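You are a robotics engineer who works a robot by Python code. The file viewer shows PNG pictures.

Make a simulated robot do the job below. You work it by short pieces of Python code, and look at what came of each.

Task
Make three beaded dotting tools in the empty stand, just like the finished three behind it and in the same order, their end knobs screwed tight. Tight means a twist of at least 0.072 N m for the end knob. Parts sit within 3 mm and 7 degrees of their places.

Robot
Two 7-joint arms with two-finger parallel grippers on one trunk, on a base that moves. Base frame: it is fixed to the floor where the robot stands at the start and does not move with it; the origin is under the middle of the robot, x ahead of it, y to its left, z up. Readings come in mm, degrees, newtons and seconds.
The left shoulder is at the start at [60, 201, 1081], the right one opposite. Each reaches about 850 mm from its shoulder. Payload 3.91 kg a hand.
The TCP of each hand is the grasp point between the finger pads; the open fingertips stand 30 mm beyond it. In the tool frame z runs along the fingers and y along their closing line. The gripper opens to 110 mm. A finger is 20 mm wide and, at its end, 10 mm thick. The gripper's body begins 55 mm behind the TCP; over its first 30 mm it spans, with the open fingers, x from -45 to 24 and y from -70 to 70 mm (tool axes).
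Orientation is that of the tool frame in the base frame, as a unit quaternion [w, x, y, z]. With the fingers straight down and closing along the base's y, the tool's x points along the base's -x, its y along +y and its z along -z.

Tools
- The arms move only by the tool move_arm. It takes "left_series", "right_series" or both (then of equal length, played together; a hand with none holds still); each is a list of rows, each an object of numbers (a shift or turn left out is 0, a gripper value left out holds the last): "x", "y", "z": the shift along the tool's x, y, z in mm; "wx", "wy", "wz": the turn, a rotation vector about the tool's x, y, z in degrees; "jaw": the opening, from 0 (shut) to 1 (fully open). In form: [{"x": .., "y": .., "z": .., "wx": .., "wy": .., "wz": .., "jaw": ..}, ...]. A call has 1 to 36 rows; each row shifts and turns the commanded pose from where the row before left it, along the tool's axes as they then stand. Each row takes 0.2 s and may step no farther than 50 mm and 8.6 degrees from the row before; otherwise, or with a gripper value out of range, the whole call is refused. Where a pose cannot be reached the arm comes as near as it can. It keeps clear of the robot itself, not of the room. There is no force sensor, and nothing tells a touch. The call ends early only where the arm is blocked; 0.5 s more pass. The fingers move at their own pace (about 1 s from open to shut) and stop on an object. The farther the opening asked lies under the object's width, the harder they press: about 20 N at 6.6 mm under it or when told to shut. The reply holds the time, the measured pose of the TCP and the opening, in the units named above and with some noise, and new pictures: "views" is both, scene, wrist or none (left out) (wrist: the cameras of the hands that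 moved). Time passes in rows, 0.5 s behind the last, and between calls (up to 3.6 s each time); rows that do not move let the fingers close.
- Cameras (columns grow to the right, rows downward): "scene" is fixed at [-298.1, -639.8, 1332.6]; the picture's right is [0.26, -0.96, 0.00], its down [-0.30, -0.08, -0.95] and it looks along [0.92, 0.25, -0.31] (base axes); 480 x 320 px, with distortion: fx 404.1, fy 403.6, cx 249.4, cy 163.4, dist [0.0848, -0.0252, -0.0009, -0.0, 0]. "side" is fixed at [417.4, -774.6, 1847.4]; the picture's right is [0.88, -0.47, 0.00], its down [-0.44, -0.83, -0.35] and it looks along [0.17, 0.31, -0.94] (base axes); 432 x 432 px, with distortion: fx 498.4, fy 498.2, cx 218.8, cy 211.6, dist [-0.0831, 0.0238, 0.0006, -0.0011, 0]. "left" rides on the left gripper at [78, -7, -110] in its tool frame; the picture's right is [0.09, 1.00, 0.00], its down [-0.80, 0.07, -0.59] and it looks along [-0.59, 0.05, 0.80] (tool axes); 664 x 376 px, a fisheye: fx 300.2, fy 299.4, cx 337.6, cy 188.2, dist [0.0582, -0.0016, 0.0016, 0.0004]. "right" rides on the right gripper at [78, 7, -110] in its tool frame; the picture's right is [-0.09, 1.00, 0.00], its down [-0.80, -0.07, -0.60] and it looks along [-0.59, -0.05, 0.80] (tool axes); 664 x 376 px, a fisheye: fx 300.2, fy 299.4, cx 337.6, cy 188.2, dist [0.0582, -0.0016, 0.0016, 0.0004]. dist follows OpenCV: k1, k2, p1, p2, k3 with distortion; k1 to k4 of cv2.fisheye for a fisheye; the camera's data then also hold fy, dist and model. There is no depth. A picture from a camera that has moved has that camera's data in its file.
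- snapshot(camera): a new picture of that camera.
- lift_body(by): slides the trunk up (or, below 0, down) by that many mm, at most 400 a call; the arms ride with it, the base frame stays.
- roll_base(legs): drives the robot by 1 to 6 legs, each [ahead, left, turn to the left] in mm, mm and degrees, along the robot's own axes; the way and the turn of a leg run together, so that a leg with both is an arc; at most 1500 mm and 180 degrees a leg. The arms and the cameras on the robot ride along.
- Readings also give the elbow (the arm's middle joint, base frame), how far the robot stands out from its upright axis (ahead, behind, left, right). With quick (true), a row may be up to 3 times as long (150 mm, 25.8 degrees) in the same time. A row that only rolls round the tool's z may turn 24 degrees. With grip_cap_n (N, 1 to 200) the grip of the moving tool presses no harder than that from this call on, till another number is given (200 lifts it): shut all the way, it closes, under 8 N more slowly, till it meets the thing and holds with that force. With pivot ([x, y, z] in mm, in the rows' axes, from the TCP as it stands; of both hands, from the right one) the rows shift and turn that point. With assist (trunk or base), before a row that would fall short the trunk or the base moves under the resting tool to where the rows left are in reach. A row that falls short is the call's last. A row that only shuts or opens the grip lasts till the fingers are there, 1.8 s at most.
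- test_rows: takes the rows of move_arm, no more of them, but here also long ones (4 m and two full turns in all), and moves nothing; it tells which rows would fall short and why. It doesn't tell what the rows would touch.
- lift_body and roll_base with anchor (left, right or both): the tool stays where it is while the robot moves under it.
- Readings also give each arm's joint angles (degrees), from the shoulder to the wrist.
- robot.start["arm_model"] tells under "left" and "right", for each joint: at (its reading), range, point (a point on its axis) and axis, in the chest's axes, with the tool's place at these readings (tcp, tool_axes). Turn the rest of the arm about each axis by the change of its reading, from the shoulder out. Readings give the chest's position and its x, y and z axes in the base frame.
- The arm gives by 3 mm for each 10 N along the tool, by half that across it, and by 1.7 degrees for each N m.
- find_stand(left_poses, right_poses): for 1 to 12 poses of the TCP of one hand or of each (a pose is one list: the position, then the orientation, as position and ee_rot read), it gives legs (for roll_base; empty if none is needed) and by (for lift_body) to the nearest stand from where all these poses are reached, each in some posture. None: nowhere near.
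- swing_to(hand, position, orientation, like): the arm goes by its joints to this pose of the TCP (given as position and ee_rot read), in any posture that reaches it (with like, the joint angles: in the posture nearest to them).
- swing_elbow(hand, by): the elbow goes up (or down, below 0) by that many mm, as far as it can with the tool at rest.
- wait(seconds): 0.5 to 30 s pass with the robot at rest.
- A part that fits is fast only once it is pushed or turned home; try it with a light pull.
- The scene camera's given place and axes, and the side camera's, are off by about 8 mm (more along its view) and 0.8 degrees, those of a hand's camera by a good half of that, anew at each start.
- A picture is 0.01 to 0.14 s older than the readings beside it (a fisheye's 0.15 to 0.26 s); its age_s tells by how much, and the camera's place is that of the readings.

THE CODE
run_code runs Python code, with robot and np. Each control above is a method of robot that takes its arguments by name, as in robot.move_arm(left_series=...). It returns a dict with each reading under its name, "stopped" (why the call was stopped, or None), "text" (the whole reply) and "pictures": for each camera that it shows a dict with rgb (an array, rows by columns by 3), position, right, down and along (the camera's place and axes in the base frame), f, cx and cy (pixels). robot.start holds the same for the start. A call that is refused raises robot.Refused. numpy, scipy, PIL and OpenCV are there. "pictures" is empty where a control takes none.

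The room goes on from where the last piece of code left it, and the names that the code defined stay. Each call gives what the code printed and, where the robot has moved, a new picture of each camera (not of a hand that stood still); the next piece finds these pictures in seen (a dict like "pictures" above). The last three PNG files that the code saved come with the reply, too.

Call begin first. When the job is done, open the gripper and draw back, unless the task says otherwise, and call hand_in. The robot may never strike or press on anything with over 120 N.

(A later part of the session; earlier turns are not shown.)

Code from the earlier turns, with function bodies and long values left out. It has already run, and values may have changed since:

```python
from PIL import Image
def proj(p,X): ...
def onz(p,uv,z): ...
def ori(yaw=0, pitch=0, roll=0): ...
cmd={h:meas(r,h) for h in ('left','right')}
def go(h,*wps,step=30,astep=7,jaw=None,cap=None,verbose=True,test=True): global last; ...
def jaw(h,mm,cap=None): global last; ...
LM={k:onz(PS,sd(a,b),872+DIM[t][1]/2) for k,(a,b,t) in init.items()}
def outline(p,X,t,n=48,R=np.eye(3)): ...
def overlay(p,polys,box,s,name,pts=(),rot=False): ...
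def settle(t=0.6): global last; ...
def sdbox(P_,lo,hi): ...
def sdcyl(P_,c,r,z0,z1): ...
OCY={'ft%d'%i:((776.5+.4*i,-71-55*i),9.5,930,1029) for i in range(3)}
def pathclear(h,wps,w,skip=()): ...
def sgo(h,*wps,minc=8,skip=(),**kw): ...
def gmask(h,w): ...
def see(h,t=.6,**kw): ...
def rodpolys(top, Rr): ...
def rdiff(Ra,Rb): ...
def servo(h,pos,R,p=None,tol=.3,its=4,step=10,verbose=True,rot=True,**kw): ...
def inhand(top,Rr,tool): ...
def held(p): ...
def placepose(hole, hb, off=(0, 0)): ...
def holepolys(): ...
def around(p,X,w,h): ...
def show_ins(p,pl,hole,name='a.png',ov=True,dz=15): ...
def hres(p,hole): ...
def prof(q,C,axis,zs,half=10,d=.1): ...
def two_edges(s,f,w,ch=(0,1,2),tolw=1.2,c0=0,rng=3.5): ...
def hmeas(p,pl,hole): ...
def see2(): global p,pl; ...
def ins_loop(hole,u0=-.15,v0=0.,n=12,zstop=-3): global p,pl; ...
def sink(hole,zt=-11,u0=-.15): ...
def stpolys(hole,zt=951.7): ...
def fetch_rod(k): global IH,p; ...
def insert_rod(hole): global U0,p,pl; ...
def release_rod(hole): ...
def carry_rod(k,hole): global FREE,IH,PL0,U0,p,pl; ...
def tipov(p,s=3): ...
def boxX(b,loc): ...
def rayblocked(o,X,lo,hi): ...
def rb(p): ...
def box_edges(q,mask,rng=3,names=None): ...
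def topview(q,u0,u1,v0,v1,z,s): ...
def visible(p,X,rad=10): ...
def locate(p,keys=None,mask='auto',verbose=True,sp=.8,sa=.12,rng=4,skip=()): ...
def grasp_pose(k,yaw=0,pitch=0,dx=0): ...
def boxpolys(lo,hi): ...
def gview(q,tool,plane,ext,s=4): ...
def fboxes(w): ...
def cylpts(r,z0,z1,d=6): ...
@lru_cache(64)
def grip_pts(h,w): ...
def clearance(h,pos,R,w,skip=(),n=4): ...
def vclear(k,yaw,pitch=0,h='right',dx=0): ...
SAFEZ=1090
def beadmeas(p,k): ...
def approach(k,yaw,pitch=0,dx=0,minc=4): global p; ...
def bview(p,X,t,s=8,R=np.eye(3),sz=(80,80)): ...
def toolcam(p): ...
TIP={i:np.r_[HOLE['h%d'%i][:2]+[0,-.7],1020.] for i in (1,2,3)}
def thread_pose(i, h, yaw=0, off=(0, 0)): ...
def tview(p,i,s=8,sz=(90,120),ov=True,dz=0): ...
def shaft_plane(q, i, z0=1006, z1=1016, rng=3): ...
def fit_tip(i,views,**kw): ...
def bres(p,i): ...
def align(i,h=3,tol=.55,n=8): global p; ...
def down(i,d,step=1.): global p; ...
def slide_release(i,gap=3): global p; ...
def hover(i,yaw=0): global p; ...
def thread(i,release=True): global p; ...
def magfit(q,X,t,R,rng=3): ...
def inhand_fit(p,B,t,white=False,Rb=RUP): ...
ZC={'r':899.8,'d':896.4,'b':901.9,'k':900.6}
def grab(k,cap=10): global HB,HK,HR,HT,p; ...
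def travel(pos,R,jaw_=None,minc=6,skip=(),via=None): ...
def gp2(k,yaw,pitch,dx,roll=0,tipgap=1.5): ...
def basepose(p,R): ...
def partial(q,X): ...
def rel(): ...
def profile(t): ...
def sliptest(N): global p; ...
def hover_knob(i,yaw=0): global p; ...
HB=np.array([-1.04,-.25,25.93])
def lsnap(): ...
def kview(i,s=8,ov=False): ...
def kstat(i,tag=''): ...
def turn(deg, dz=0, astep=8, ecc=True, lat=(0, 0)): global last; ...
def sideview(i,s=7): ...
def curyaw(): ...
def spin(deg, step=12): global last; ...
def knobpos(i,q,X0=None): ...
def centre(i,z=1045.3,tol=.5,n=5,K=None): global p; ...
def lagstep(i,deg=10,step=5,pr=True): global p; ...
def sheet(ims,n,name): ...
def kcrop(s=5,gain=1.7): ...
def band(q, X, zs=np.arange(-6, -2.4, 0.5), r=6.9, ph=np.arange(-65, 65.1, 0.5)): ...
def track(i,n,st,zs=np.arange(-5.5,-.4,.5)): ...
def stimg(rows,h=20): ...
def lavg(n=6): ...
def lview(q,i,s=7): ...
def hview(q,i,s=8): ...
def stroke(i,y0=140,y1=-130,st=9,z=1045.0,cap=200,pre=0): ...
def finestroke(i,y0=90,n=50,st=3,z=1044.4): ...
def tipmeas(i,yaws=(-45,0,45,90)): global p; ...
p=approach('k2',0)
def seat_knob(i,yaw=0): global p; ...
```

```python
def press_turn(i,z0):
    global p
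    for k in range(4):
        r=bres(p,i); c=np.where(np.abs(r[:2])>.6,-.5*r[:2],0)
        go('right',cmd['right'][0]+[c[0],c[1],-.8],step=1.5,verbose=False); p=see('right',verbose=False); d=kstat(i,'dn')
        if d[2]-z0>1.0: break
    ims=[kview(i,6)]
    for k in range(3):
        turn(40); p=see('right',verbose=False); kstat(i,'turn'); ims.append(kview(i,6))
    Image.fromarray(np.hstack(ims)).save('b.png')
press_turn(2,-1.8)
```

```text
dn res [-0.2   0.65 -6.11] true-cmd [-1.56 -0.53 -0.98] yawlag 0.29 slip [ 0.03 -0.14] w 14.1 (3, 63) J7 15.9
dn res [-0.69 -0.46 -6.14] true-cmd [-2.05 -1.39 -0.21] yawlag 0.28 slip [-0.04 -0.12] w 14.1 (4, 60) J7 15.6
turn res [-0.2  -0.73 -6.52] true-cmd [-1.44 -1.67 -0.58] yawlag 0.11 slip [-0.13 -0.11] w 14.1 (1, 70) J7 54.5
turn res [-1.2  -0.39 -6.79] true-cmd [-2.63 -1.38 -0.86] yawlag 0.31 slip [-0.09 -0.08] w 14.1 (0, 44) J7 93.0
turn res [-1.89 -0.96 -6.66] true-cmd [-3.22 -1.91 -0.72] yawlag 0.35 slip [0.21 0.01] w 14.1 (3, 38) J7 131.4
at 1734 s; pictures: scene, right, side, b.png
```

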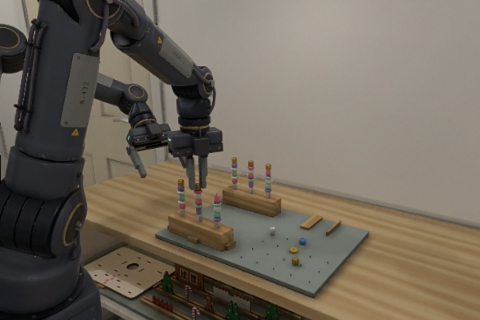

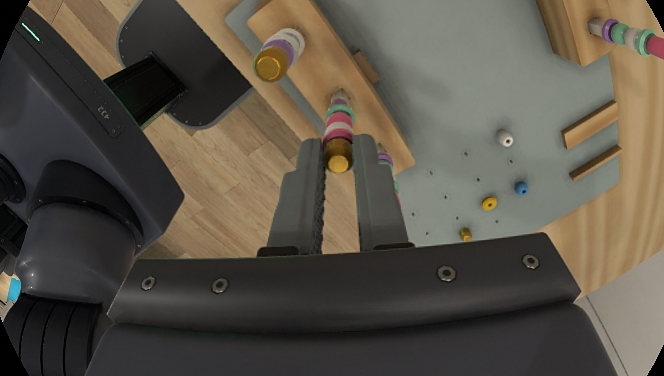

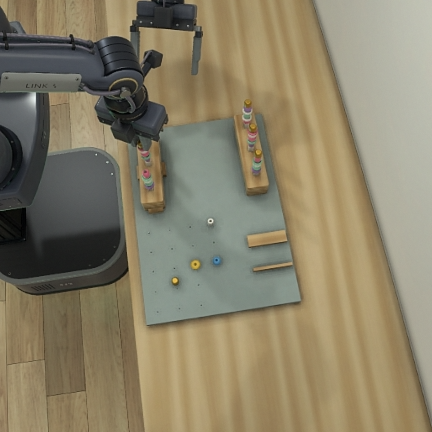

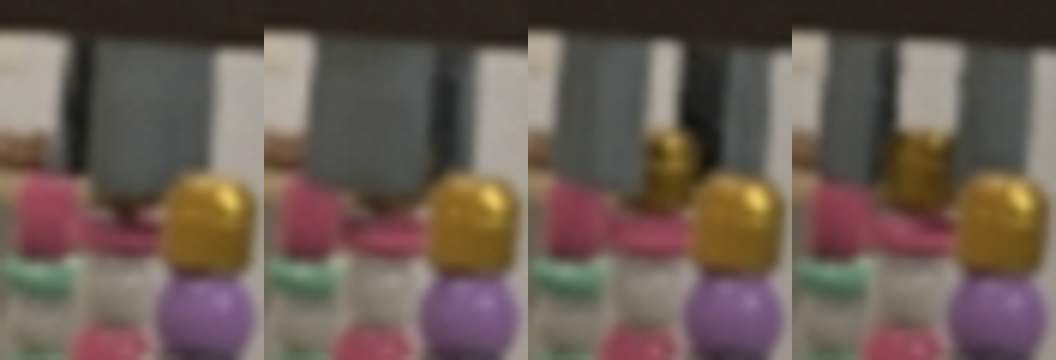

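```python
jaw('right',26); settle(.5); Q2a=lavg(4)
KZ=1021.5
Rs=[stroke(2,150,-120,9,z=1045.3,pre=180)]
jaw('right',26); settle(.5); Q2b=lavg(4)
Rs.append(stroke(2,150,-120,9,z=1045.3,pre=180))
jaw('right',26); settle(.5); Q2c=lavg(4)
Image.fromarray(np.vstack([np.vstack([stimg(r,16),np.zeros((8,1044,3),np.uint8)]) for r in Rs])).save('a.png')
Image.fromarray(np.hstack([lview(q,2,7) for q in (Q2a,Q2b,Q2c)])).save('b.png')
```

```text
knob [ 567.71 -127.8 ] rms 0.30 res [-2.96  0.71 -0.15] (0, 21) yaw 150.0
  knob [ 567.72 -127.8 ] rms 0.27 res [ 0.71 -1.06  1.15] (0, 23) yaw 150.0
  knob [ 567.82 -127.75] rms 0.35 res [0.65 0.35 0.48] (0, 23) yaw 150.0
stroke: w0 14.0 W 14.0 14.0 lag 0.57 [0.47 0.56 0.53 0.46 0.65 0.6  0.56 0.69 0.6  0.58] end [ 567.37 -128.81 1044.99]
  knob [ 567.41 -128.3 ] rms 0.27 res [ 0.3   1.05 -0.38] (0, 23) yaw 150.0
  knob [ 567.33 -128.48] rms 0.25 res [ 0.82 -1.88  1.93] (0, 23) yaw 150.0
  knob [ 567.3  -128.51] rms 0.24 res [-0.02  0.5  -0.15] (0, 23) yaw 150.0
stroke: w0 13.9 W 13.9 13.9 lag 0.41 [0.31 0.54 0.6  0.33 0.39 0.37 0.37 0.4  0.32 0.51] end [ 568.03 -127.87 1044.35]
at 1788 s; pictures: scene, right, side, a.png, b.png
```

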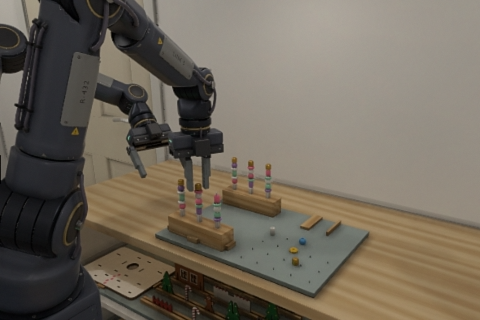

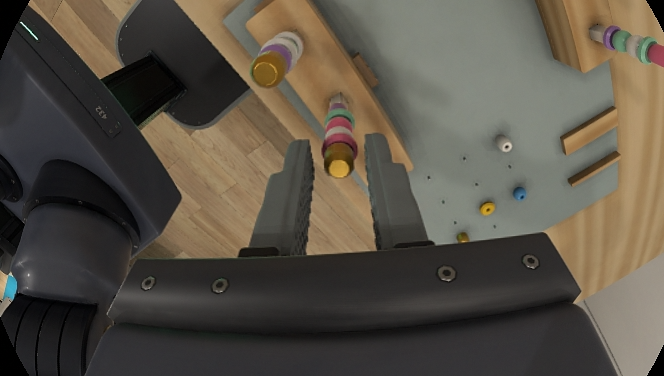

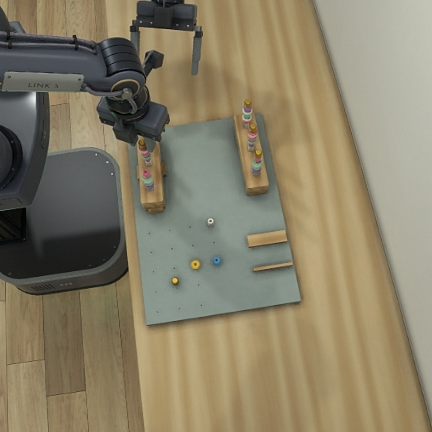

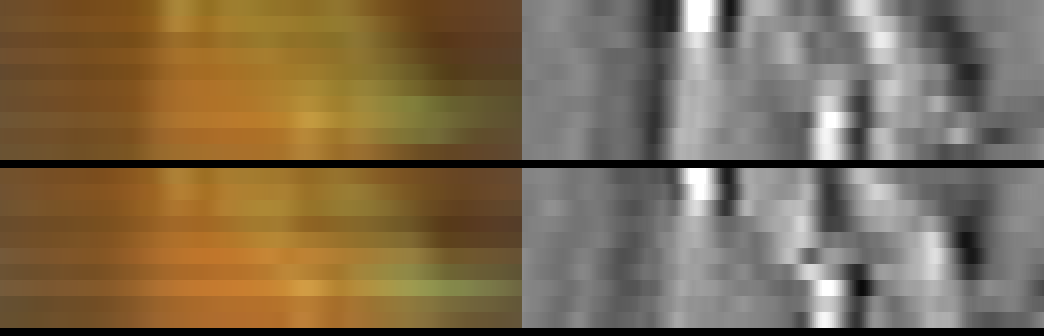

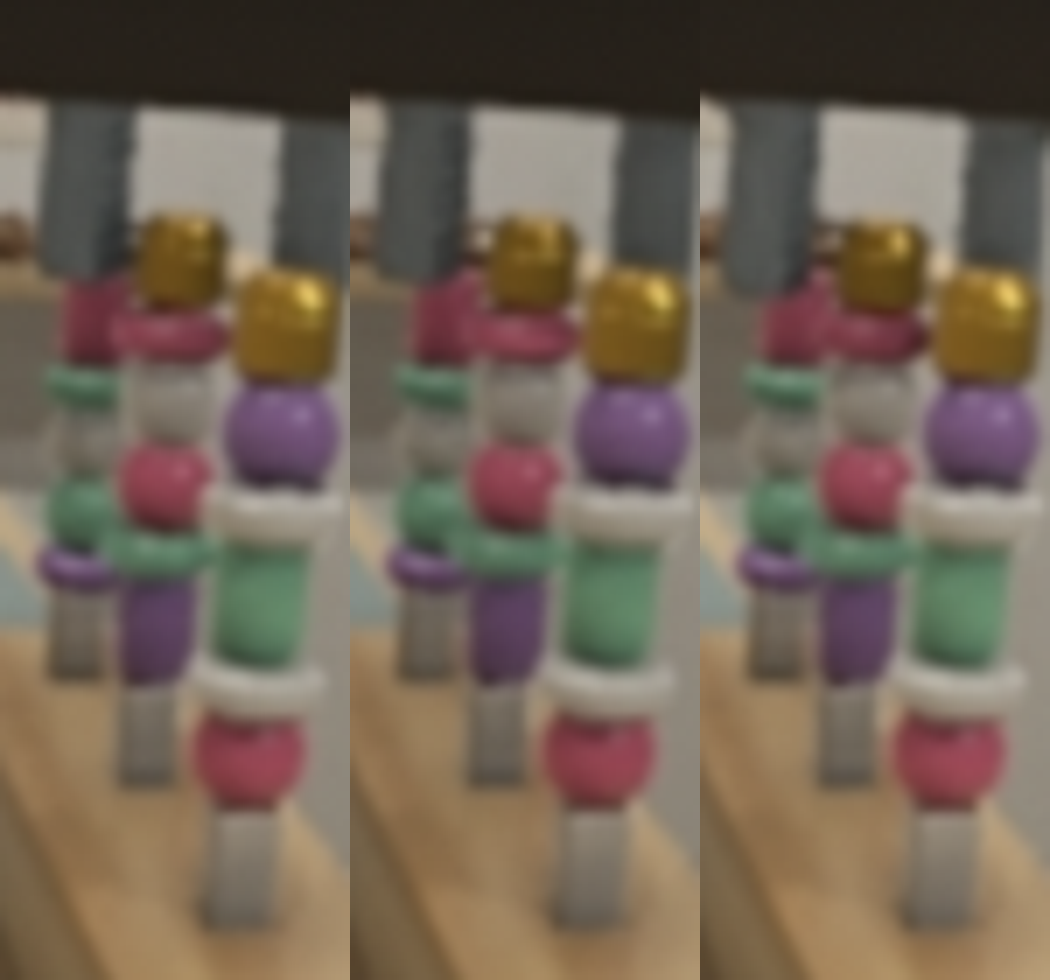

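```python
Rs=[];Qs=[Q2c]
for k in range(3):
    KZ=1021.2-.35*k
    Rs.append(stroke(2,150,-120,9,z=1045.1,pre=180)); jaw('right',26); settle(.5); Qs.append(lavg(4))
Image.fromarray(np.vstack([np.vstack([stimg(r,16),np.zeros((8,1044,3),np.uint8)]) for r in Rs])).save('a.png')
Image.fromarray(np.hstack([lview(q,2,7) for q in Qs])).save('b.png')
```

```text
knob [ 567.6  -127.72] rms 0.32 res [-1.07  0.19 -1.32] (0, 23) yaw 150.0
  knob [ 567.38 -128.19] rms 0.23 res [1.26 0.25 1.71] (0, 23) yaw 150.0
  knob [ 567.34 -128.32] rms 0.32 res [ 0.31 -0.11  0.8 ] (0, 23) yaw 150.0
stroke: w0 13.8 W 13.8 13.8 lag 0.37 [0.07 0.61 0.5  0.25 0.48 0.35 0.24 0.29 0.41 0.5 ] end [ 568.09 -128.99 1044.94]
  knob [ 567.77 -128.24] rms 0.29 res [ 0.16 -0.02  0.12] (0, 23) yaw 150.0
stroke: w0 13.8 W 13.8 13.8 lag 0.45 [0.46 0.29 0.38 0.54 0.57 0.53 0.25 0.4  0.48 0.63] end [ 567.29 -129.47 1044.  ]
  knob [ 567.73 -128.1 ] rms 0.29 res [-1.2  -0.71 -0.49] (0, 23) yaw 150.0
  knob [ 567.93 -127.69] rms 0.34 res [-0.42  0.36 -1.43] (0, 23) yaw 150.0
  knob [ 567.62 -128.25] rms 0.27 res [ 1.27 -0.39  1.16] (0, 23) yaw 150.0
stroke: w0 13.8 W 13.8 13.9 lag 0.49 [0.64 0.73 0.73 0.49 0.41 0.39 0.37 0.31 0.35 0.48] end [ 568.59 -128.3  1045.05]
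at 1866 s; pictures: scene, side, a.png, b.png
```

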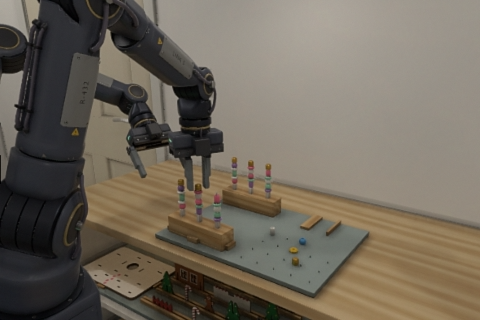

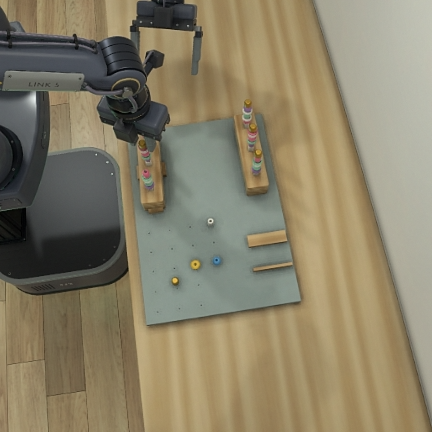

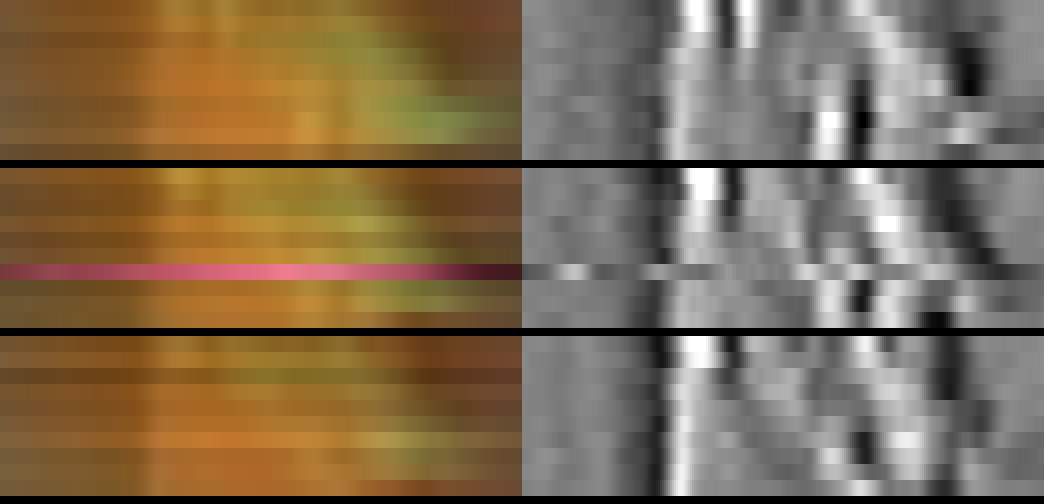

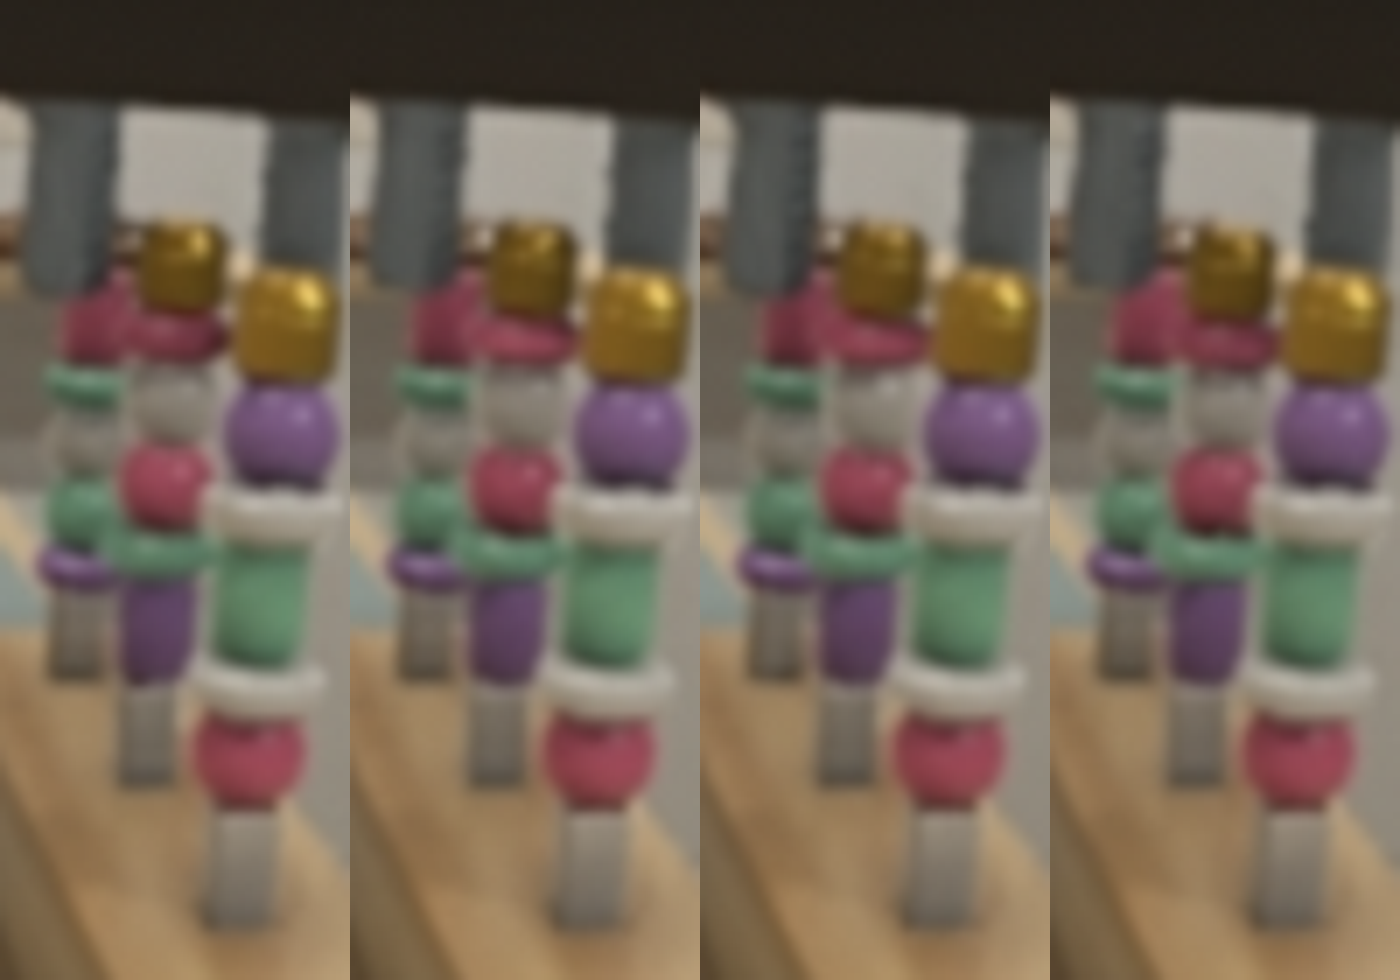

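```python
TIP[2][:2]=[567.7,-128.2]; KZ=1020.3
L2a,W2a=finestroke(2,70,50,z=1044.8)
Image.fromarray(lview(lsnap(),2,6)).save('b.png')
```

```text
knob [ 567.24 -128.05] rms 0.38 res [1.63 1.07 0.76] (0, 47) yaw 70.0
  knob [ 567.27 -127.93] rms 0.26 res [ 0.11  0.49 -0.6 ] (0, 44) yaw 70.0
grip 13.9
W [13.8, 13.8, 13.8, 13.9, 13.9, 13.9, 13.9, 13.9, 13.9, 13.9, 13.9, 14.0, 14.0, 14.0, 14.0, 14.0, 14.0, 14.0, 14.0, 14.1, 14.1, 14.2, 14.2, 14.3, 14.2, 14.2, 14.1, 14.1, 14.0, 13.8, 13.8, 13.8, 13.8, 13.8, 13.8, 13.8, 13.6, 13.6, 13.7, 13.7, 14.2, 14.2, 14.2, 14.3, 14.3, 14.3, 14.3, 13.9, 14.0, 14.0]
lag [0.59 0.64 0.69 0.79 0.42 0.6  0.72 0.38 0.3  0.65 0.5  0.59 0.46 0.55 0.67 0.75 0.5  0.62 0.73 0.46 0.33 0.61 0.49 0.58 0.64 0.7  0.74 0.6  0.65 0.7  0.48
 0.77 0.53 0.62 0.73 0.86 0.6  0.71 0.51 0.63 0.72 0.83 0.51 0.58 0.64 0.75 0.42 0.68 0.59 0.39] mean 0.60 p80 0.72 max 0.86
x in hand [ 0.5  0.4  0.1  0.1  0.1  0.3 -0.2 -0.5 -0.6 -0.5 -0.3  0.2 -0. ]
at 1928 s; pictures: scene, right, side, a.png, b.png
```

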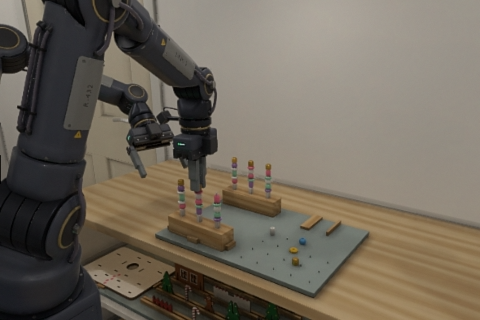

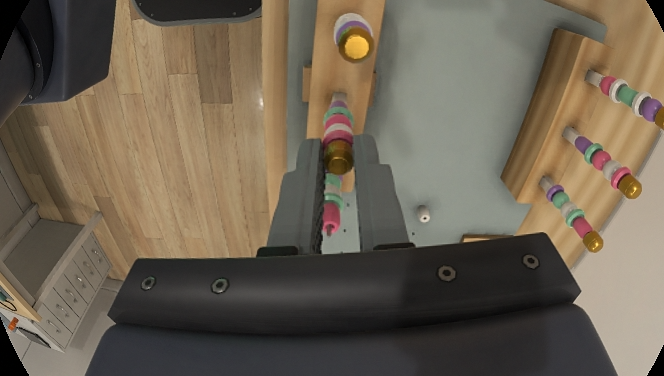

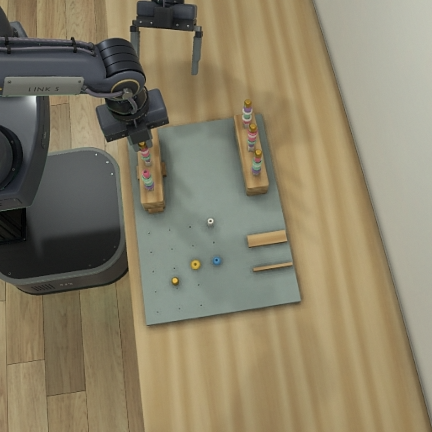

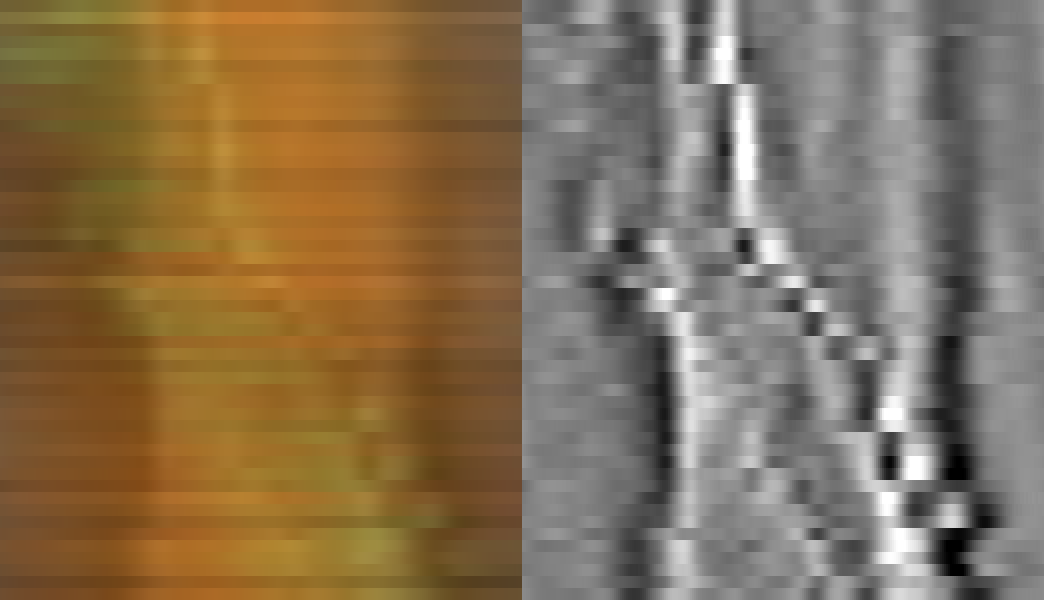

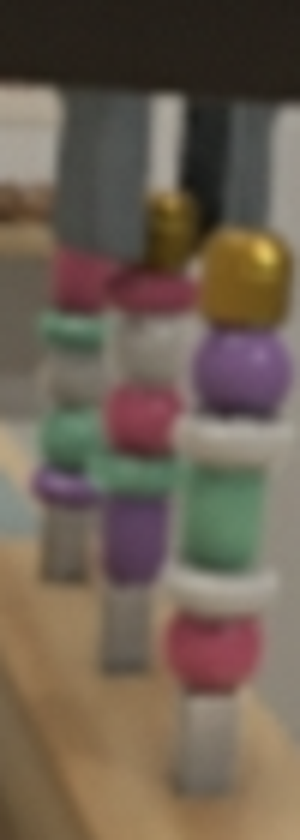

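```python
L2b,W2b=finestroke(2,70,50,z=1044.6)
a1=np.array(Image.open('a.png'))
L2c,W2c=finestroke(2,70,50,z=1044.6)
a2=np.array(Image.open('a.png'))
Image.fromarray(np.vstack([a1,np.zeros((10,1044,3),np.uint8),a2])).save('a.png')
Image.fromarray(lview(lsnap(),2,6)).save('b.png')
```

```text
knob [ 567.43 -128.12] rms 0.35 res [-0.98 -0.65  1.01] (1, 44) yaw 70.0
  knob [ 567.22 -128.28] rms 0.32 res [ 1.03 -0.23 -1.05] (0, 44) yaw 70.0
  knob [ 567.43 -127.92] rms 0.35 res [ 0.06  0.37 -0.28] (1, 46) yaw 70.0
grip 13.9
W [13.9, 13.9, 13.9, 13.9, 14.0, 14.1, 14.2, 14.2, 13.9, 14.4, 14.4, 14.3, 14.1, 13.6, 13.6, 13.8, 13.8, 13.8, 13.8, 13.8, 13.7, 13.7, 13.8, 13.8, 13.7, 13.8, 13.8, 13.8, 13.9, 13.9, 13.9, 14.2, 14.3, 14.3, 14.2, 14.2, 14.2, 14.1, 14.1, 14.0, 14.0, 14.0, 14.0, 13.7, 13.7, 13.7, 13.8, 13.8, 13.8, 14.1]
lag [0.65 0.72 0.63 0.72 0.82 0.51 0.75 0.39 0.62 0.68 0.78 0.76 0.52 0.56 0.6  0.67 0.76 0.9  0.44 0.63 0.77 0.51 0.52 0.65 0.74 0.52 0.83 0.5  0.79 0.89 0.55
 0.67 0.78 0.57 0.68 0.77 0.57 0.65 0.72 0.78 0.81 0.67 0.76 0.63 0.7  0.65 0.74 0.85 0.52 0.72] mean 0.67 p80 0.77 max 0.90
x in hand [ 0.3  0.7  0.8  0.5  0.7  0.6  0.3 -0.2  0.1 -0.1  0.3 -0.4 -0.3]
  knob [ 567.26 -128.07] rms 0.39 res [-0.62  0.55 -0.85] (0, 44) yaw 70.0
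  knob [ 567.19 -128.49] rms 0.35 res [ 0.38  0.38 -0.74] (1, 44) yaw 70.0
grip 13.9
W [13.9, 13.9, 13.9, 13.9, 14.0, 14.0, 13.8, 13.8, 13.8, 13.9, 13.9, 13.9, 14.2, 14.3, 14.3, 14.2, 14.2, 14.2, 13.7, 13.7, 13.5, 13.8, 13.8, 13.8, 13.6, 13.6, 13.6, 13.7, 13.7, 14.2, 14.2, 14.2, 14.3, 14.3, 14.4, 14.5, 14.5, 14.5, 14.4, 14.0, 13.9, 13.5, 13.5, 14.0, 14.0, 14.0, 14.0, 13.8, 13.8, 13.9]
lag [0.68 0.75 0.86 0.56 0.97 0.57 0.67 0.83 0.48 0.63 0.69 0.56 0.67 0.74 0.55 0.65 0.72 0.83 0.86 0.69 0.75 0.5  0.55 0.77 0.91 0.52 0.91 0.55 0.49 0.77 0.75
 0.64 0.58 0.52 0.87 0.96 0.45 0.76 0.8  0.8  0.86 0.78 0.75 0.85 0.95 0.57 0.44 0.86 0.46 0.83] mean 0.70 p80 0.85 max 0.97
x in hand [ 0.4  0.5  0.3  0.5  0.2  0.4  0.5 -0.2  0.3  0.9  0.6  0.9  0.4]
at 2056 s; pictures: scene, side, a.png, b.png
```

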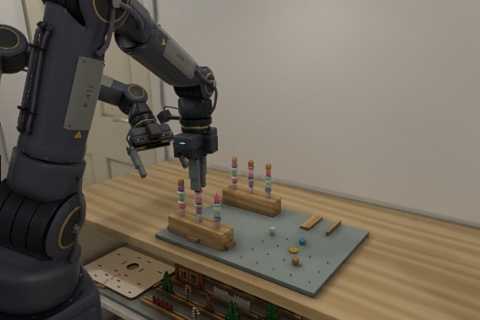

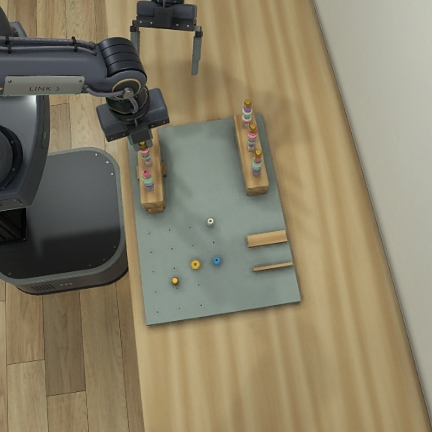

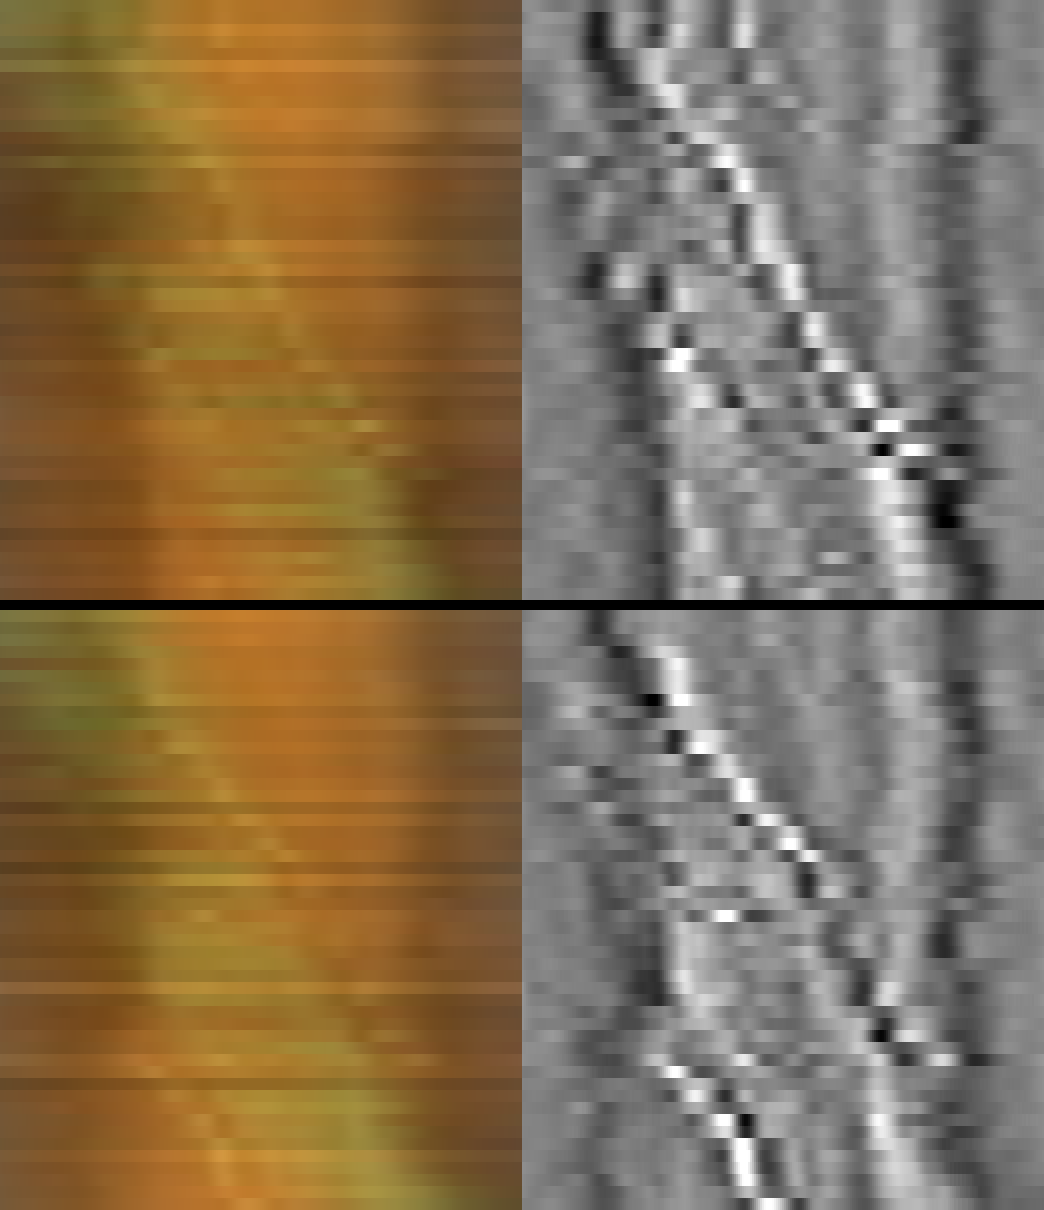

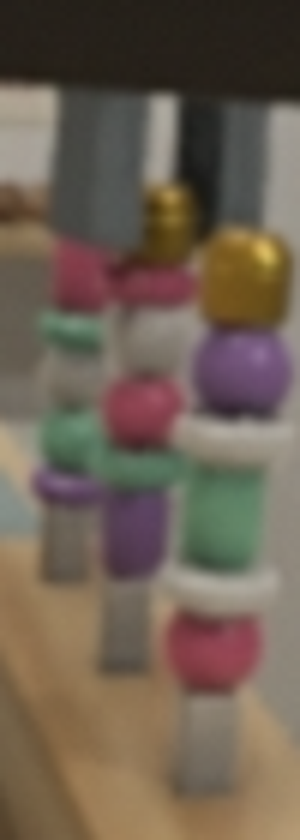

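```python
jaw('right',26); spin(curyaw()-70,15)
G2,Lf2=track(2,50,3)
print('free',np.round(Lf2,2),'mean %.2f p80 %.2f max %.2f'%(Lf2.mean(),np.percentile(Lf2,80),Lf2.max()))
L2d,W2d=finestroke(2,70,50,z=1044.6)
a2=np.array(Image.open('a.png'))
Image.fromarray(np.vstack([stimg(G2,12),np.zeros((10,1044,3),np.uint8),a2])).save('a.png')
Image.fromarray(lview(lsnap(),2,6)).save('b.png')
```

```text
free [0.73 0.69 0.63 0.69 0.65 0.61 0.66 0.62 0.62 0.61 0.62 0.61 0.61 0.62 0.61 0.6  0.61 0.62 0.63 0.64 0.66 0.64 0.66 0.65 0.65 0.66 0.65 0.67 0.68 0.68 0.68
 0.65 0.68 0.66 0.68 0.66 0.67 0.69 0.69 0.69 0.68 0.66 0.65 0.69 0.63 0.63 0.66 0.58 0.6  0.62] mean 0.65 p80 0.68 max 0.73
  knob [ 566.7  -128.12] rms 0.29 res [ 0.28  0.7  -0.19] (0, 43) yaw 70.0
  knob [ 566.69 -128.14] rms 0.32 res [ 0.27  0.63 -0.12] (0, 43) yaw 70.0
  knob [ 567.1  -128.43] rms 0.28 res [-0.33 -1.16  0.62] (1, 44) yaw 70.0
  knob [ 566.9  -128.28] rms 0.27 res [-0.39  0.44 -0.37] (0, 43) yaw 70.0
grip 13.8
W [13.8, 13.5, 13.5, 13.5, 13.7, 13.7, 13.8, 13.8, 14.1, 14.2, 13.8, 14.4, 14.0, 13.9, 14.0, 14.0, 13.7, 13.7, 13.7, 13.8, 14.0, 13.9, 14.0, 14.0, 14.1, 14.1, 14.0, 14.0, 14.0, 13.9, 13.9, 13.8, 13.8, 13.8, 13.7, 13.7, 14.1, 14.2, 14.2, 14.3, 14.1, 14.1, 13.9, 13.8, 13.7, 13.7, 13.8, 13.8, 13.8, 14.0]
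lag [0.78 0.82 0.64 0.52 0.88 1.   0.54 0.93 0.68 0.82 0.76 0.82 0.83 0.86 0.48 0.62 0.74 0.86 0.62 0.83 0.76 0.63 0.78 0.87 0.6  0.83 0.51 0.8  0.62 0.52 0.78
 0.84 0.92 0.55 0.76 0.71 0.9  0.74 0.92 0.54 0.88 0.91 0.75 0.77 0.83 0.87 0.48 0.75 0.67 0.85] mean 0.75 p80 0.86 max 1.00
x in hand [ 0.3  0.1 -1.2 -0.7 -1.2 -0.4 -0.3  0.7  0.6  0.3 -0.3  0.2  0.9]
at 2181 s; pictures: scene, side, a.png, b.png
```

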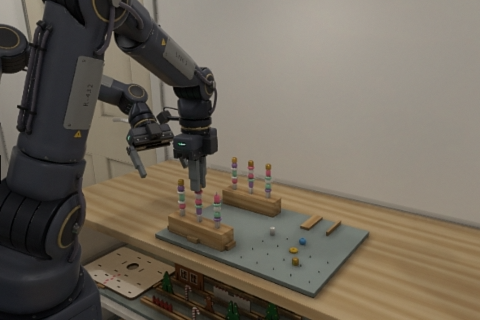

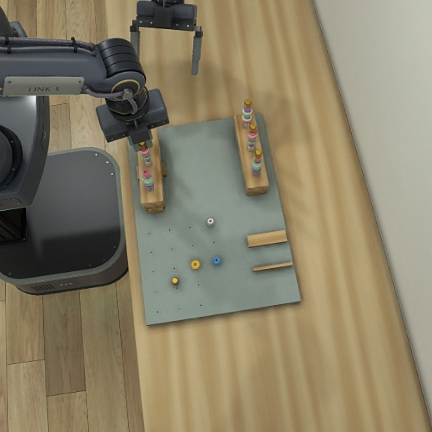

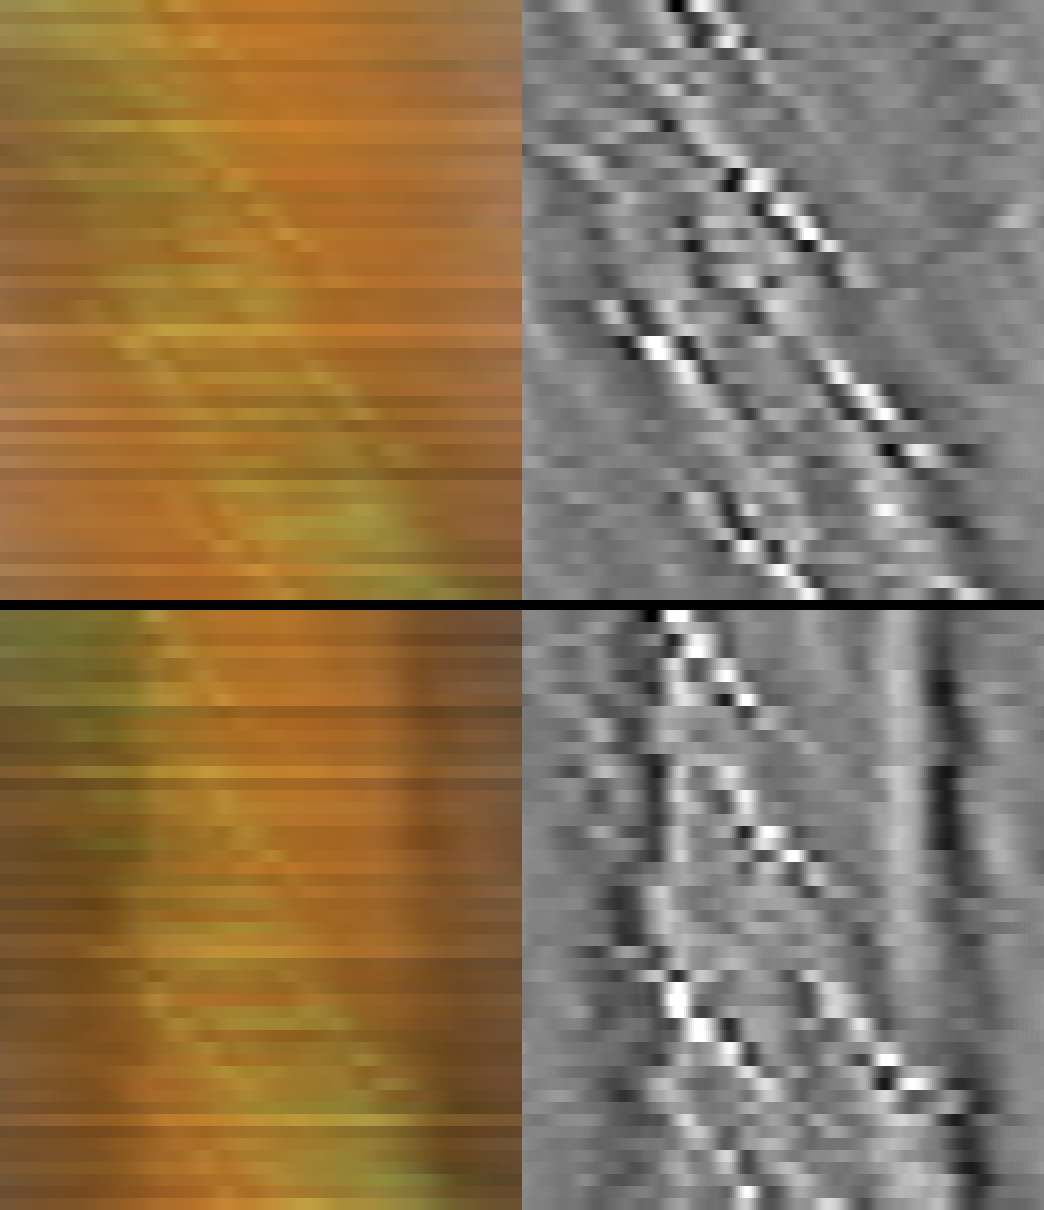

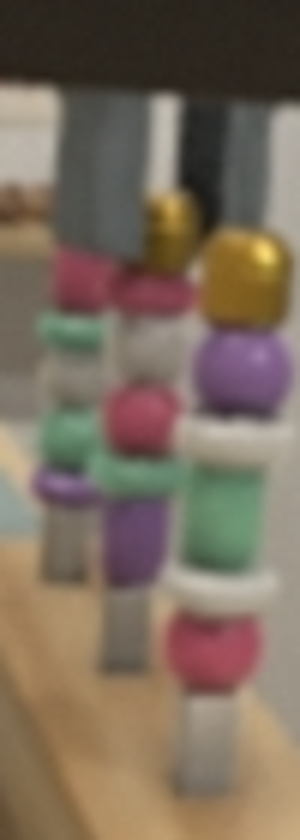

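```python
jaw('right',26); settle(.6); Q2e=lavg(4)
Image.fromarray(np.hstack([lview(q,2,7) for q in (Q2a,Qs[-1],Q2e)])).save('b.png')
go('right',cmd['right'][0]+[0,0,20],step=5,verbose=False); go('right',np.r_[cmd['right'][0][:2],1075],step=15,verbose=False)
OCY['kn2']=(np.array([567.2,-128.2]),7.3,1010,1029)
V3=tipmeas(3)
```

```text
tip 3 [ 565.78 -181.87] was [ 567.67 -183.4 ] offs [np.float64(-1.35), np.float64(2.75), np.float64(1.45), np.float64(2.05)] score [np.float64(15.1), np.float64(10.3), np.float64(15.3), np.float64(11.2)] res [ 0.95 -1.35  0.95 -0.  ]
at 2194 s; pictures: scene, right, side, b.png, a.png
```

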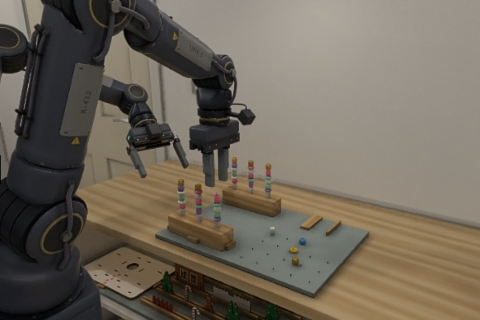

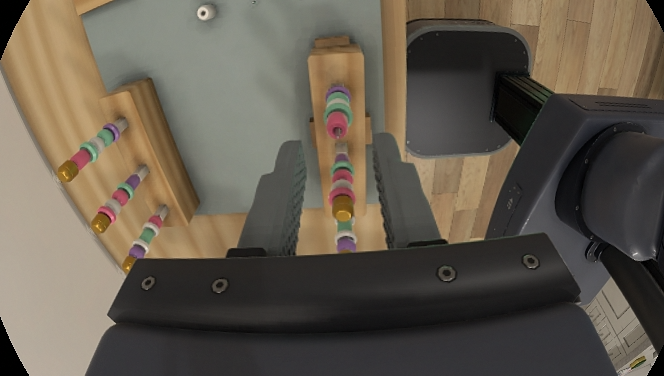

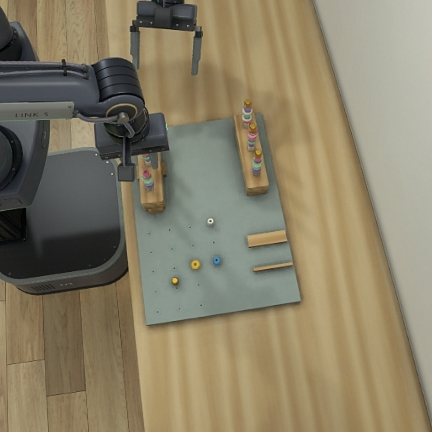

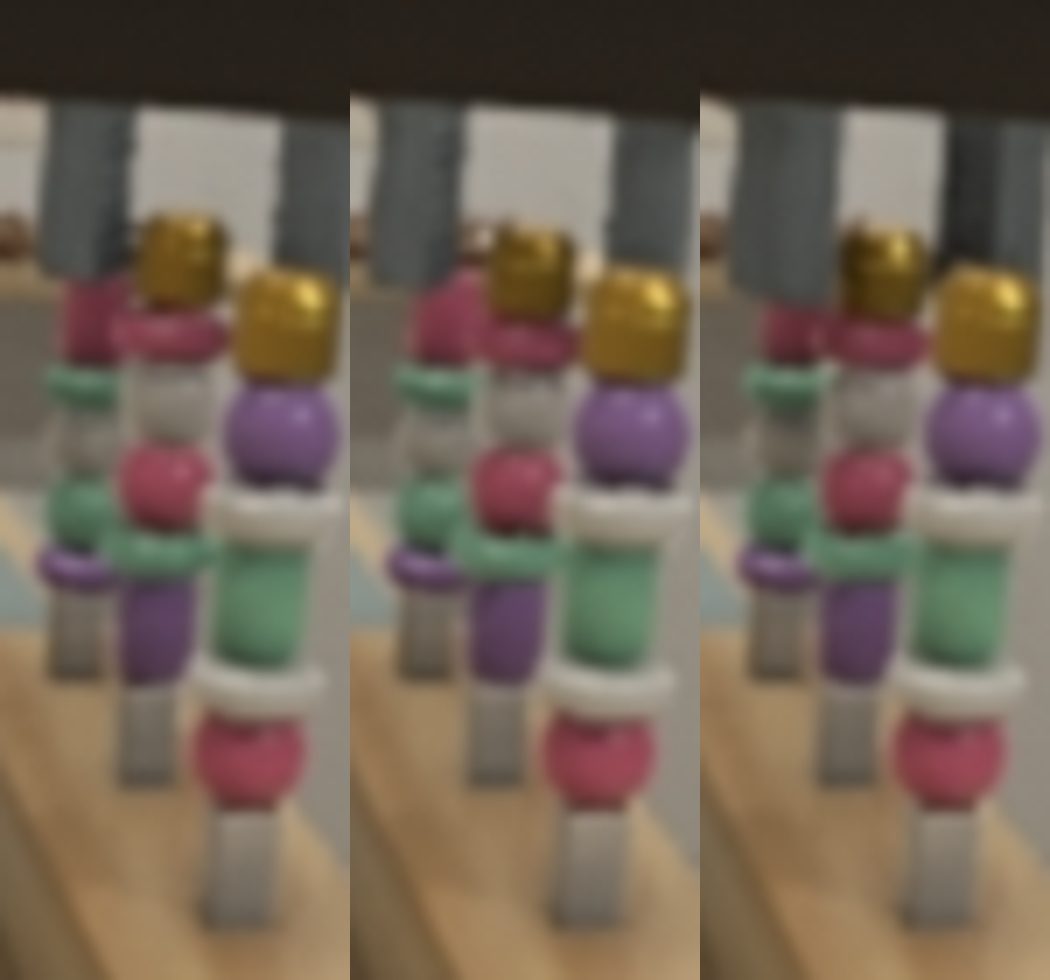

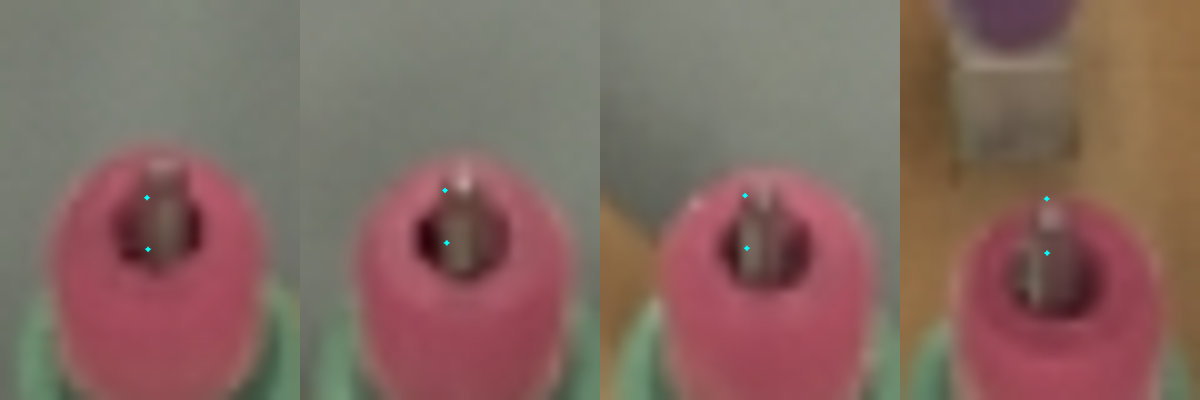

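```python
TIP[3][:2]=[565.8,-183.3]
x=fit_tip(3,V3,z0=1016.5,z1=1019,rng=1.2); TIP[3][:2]=x
Image.fromarray(np.hstack([overlay(q,[],around(q,TIP[3],30,40),10,None,[proj(q,TIP[3]),proj(q,TIP[3]-[0,0,7])],rot=True) for q in V3])).save('a.png')
print(vclear('k3',90),vclear('k3',-90),vclear('k3',0))
```

```text
tip 3 [ 565.74 -183.06] was [ 565.8 -183.3] offs [np.float64(0.05), np.float64(0.4), np.float64(0.05), np.float64(0.15)] score [np.float64(13.8), np.float64(14.0), np.float64(12.6), np.float64(11.3)] res [ 0.06 -0.16  0.17 -0.07]
(9.3, 'finger', 'pin590_3') (9.3, 'finger', 'pin590_3') (-0.2, 'finger', 'pin590_3')
at 2194 s; pictures: a.png
```

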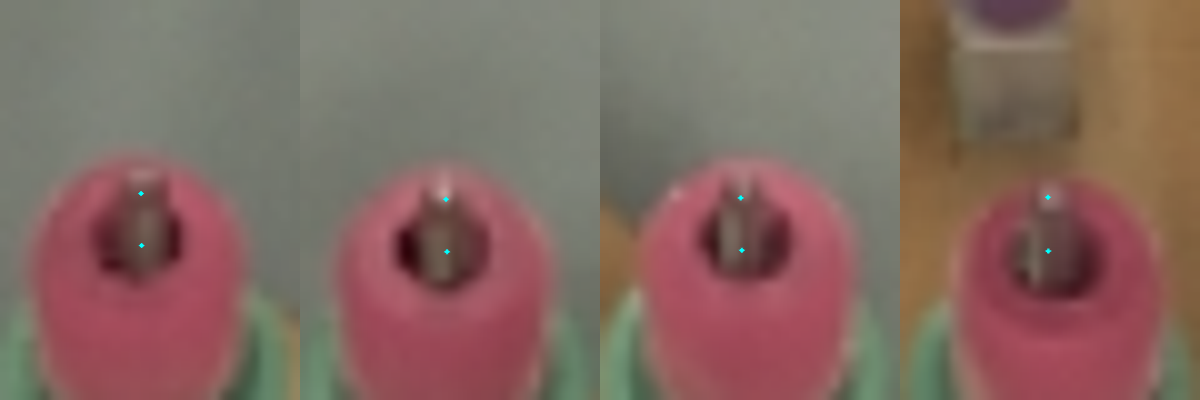

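```python
print(ZC['k'],LM['k3'])
p0,R=grasp_pose('k3',90); travel(p0+[0,0,38],R,22,minc=4,skip=('k3','mat','table'))
p=see('right',skip=('k3',))
X0=np.r_[LM['k3'][:2],ZC['k']]; e=magfit(p,X0,'k',np.eye(3),4); X=onz(p,e['uv'],ZC['k']); print(X,e['rms'],e['grow'],beadmeas(p,'k3')[0])
Image.fromarray(overlay(p,[outline(p,X,'k')[0]],around(p,X,80,80),8,None,rot=True)).save('a.png')
```

```text
899.7 [ 589.43 -369.25  900.48]
loc 1457 1 42 d [ 0.41 -0.02 -0.53  0.06  0.07  0.11] rms 0.07
[ 589.57 -369.08  899.7 ] 0.26456030332172586 -0.3786264071028005 [ 589.34 -369.31  900.48]
at 2199 s; pictures: scene, right, side, a.png
```

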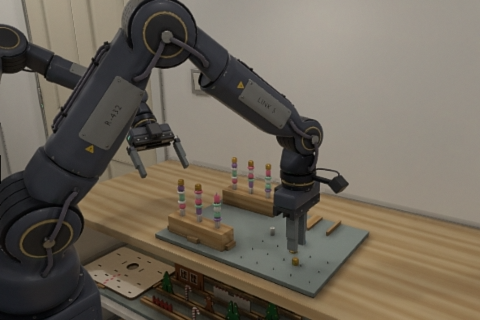

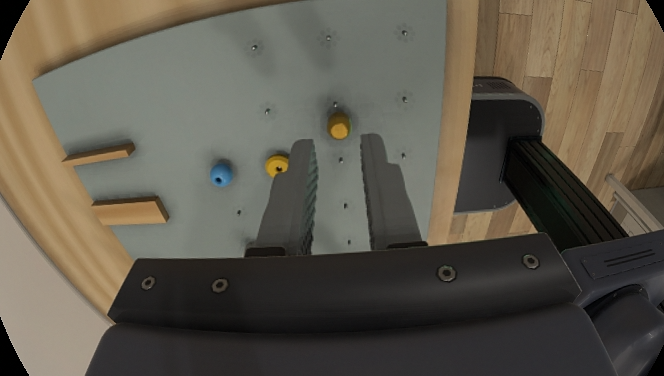

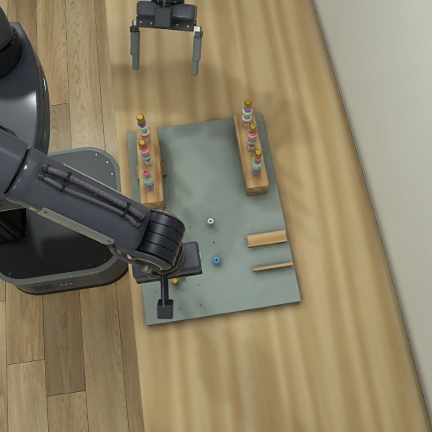

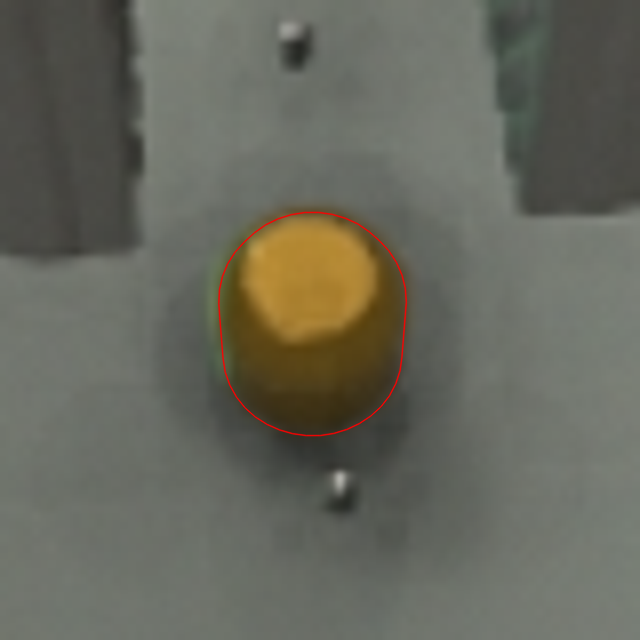

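```python
LM['k3']=np.array([589.5,-369.1,899.7])
p=approach('k3',90)
Image.fromarray(overlay(p,[outline(p,LM['k3'],'k')[0]],around(p,LM['k3'],80,80),8,None,rot=True)).save('a.png')
```

```text
loc 1458 1 43 d [ 1.87  0.45 -0.63  0.07  0.02  0.12] rms 0.11
bead re-measured [-0.18  0.06  0.  ] rms 0.17 grow -0.42
  moved [  0.51   1.29 -20.77] -> res [ 0.   -1.   -1.51] [0.26 0.11 0.34] nlm (1, 40) meas-true [-0.31  1.48  0.51]
  moved [ -0.     1.   -10.69] -> res [0.63 1.   0.6 ] [0.27 0.13 0.33] nlm (1, 34) meas-true [-0.34  0.77  0.6 ]
  res(tool) [-0.05 -0.41  0.28] (1, 33)
at 2207 s; pictures: scene, right, side, a.png
```

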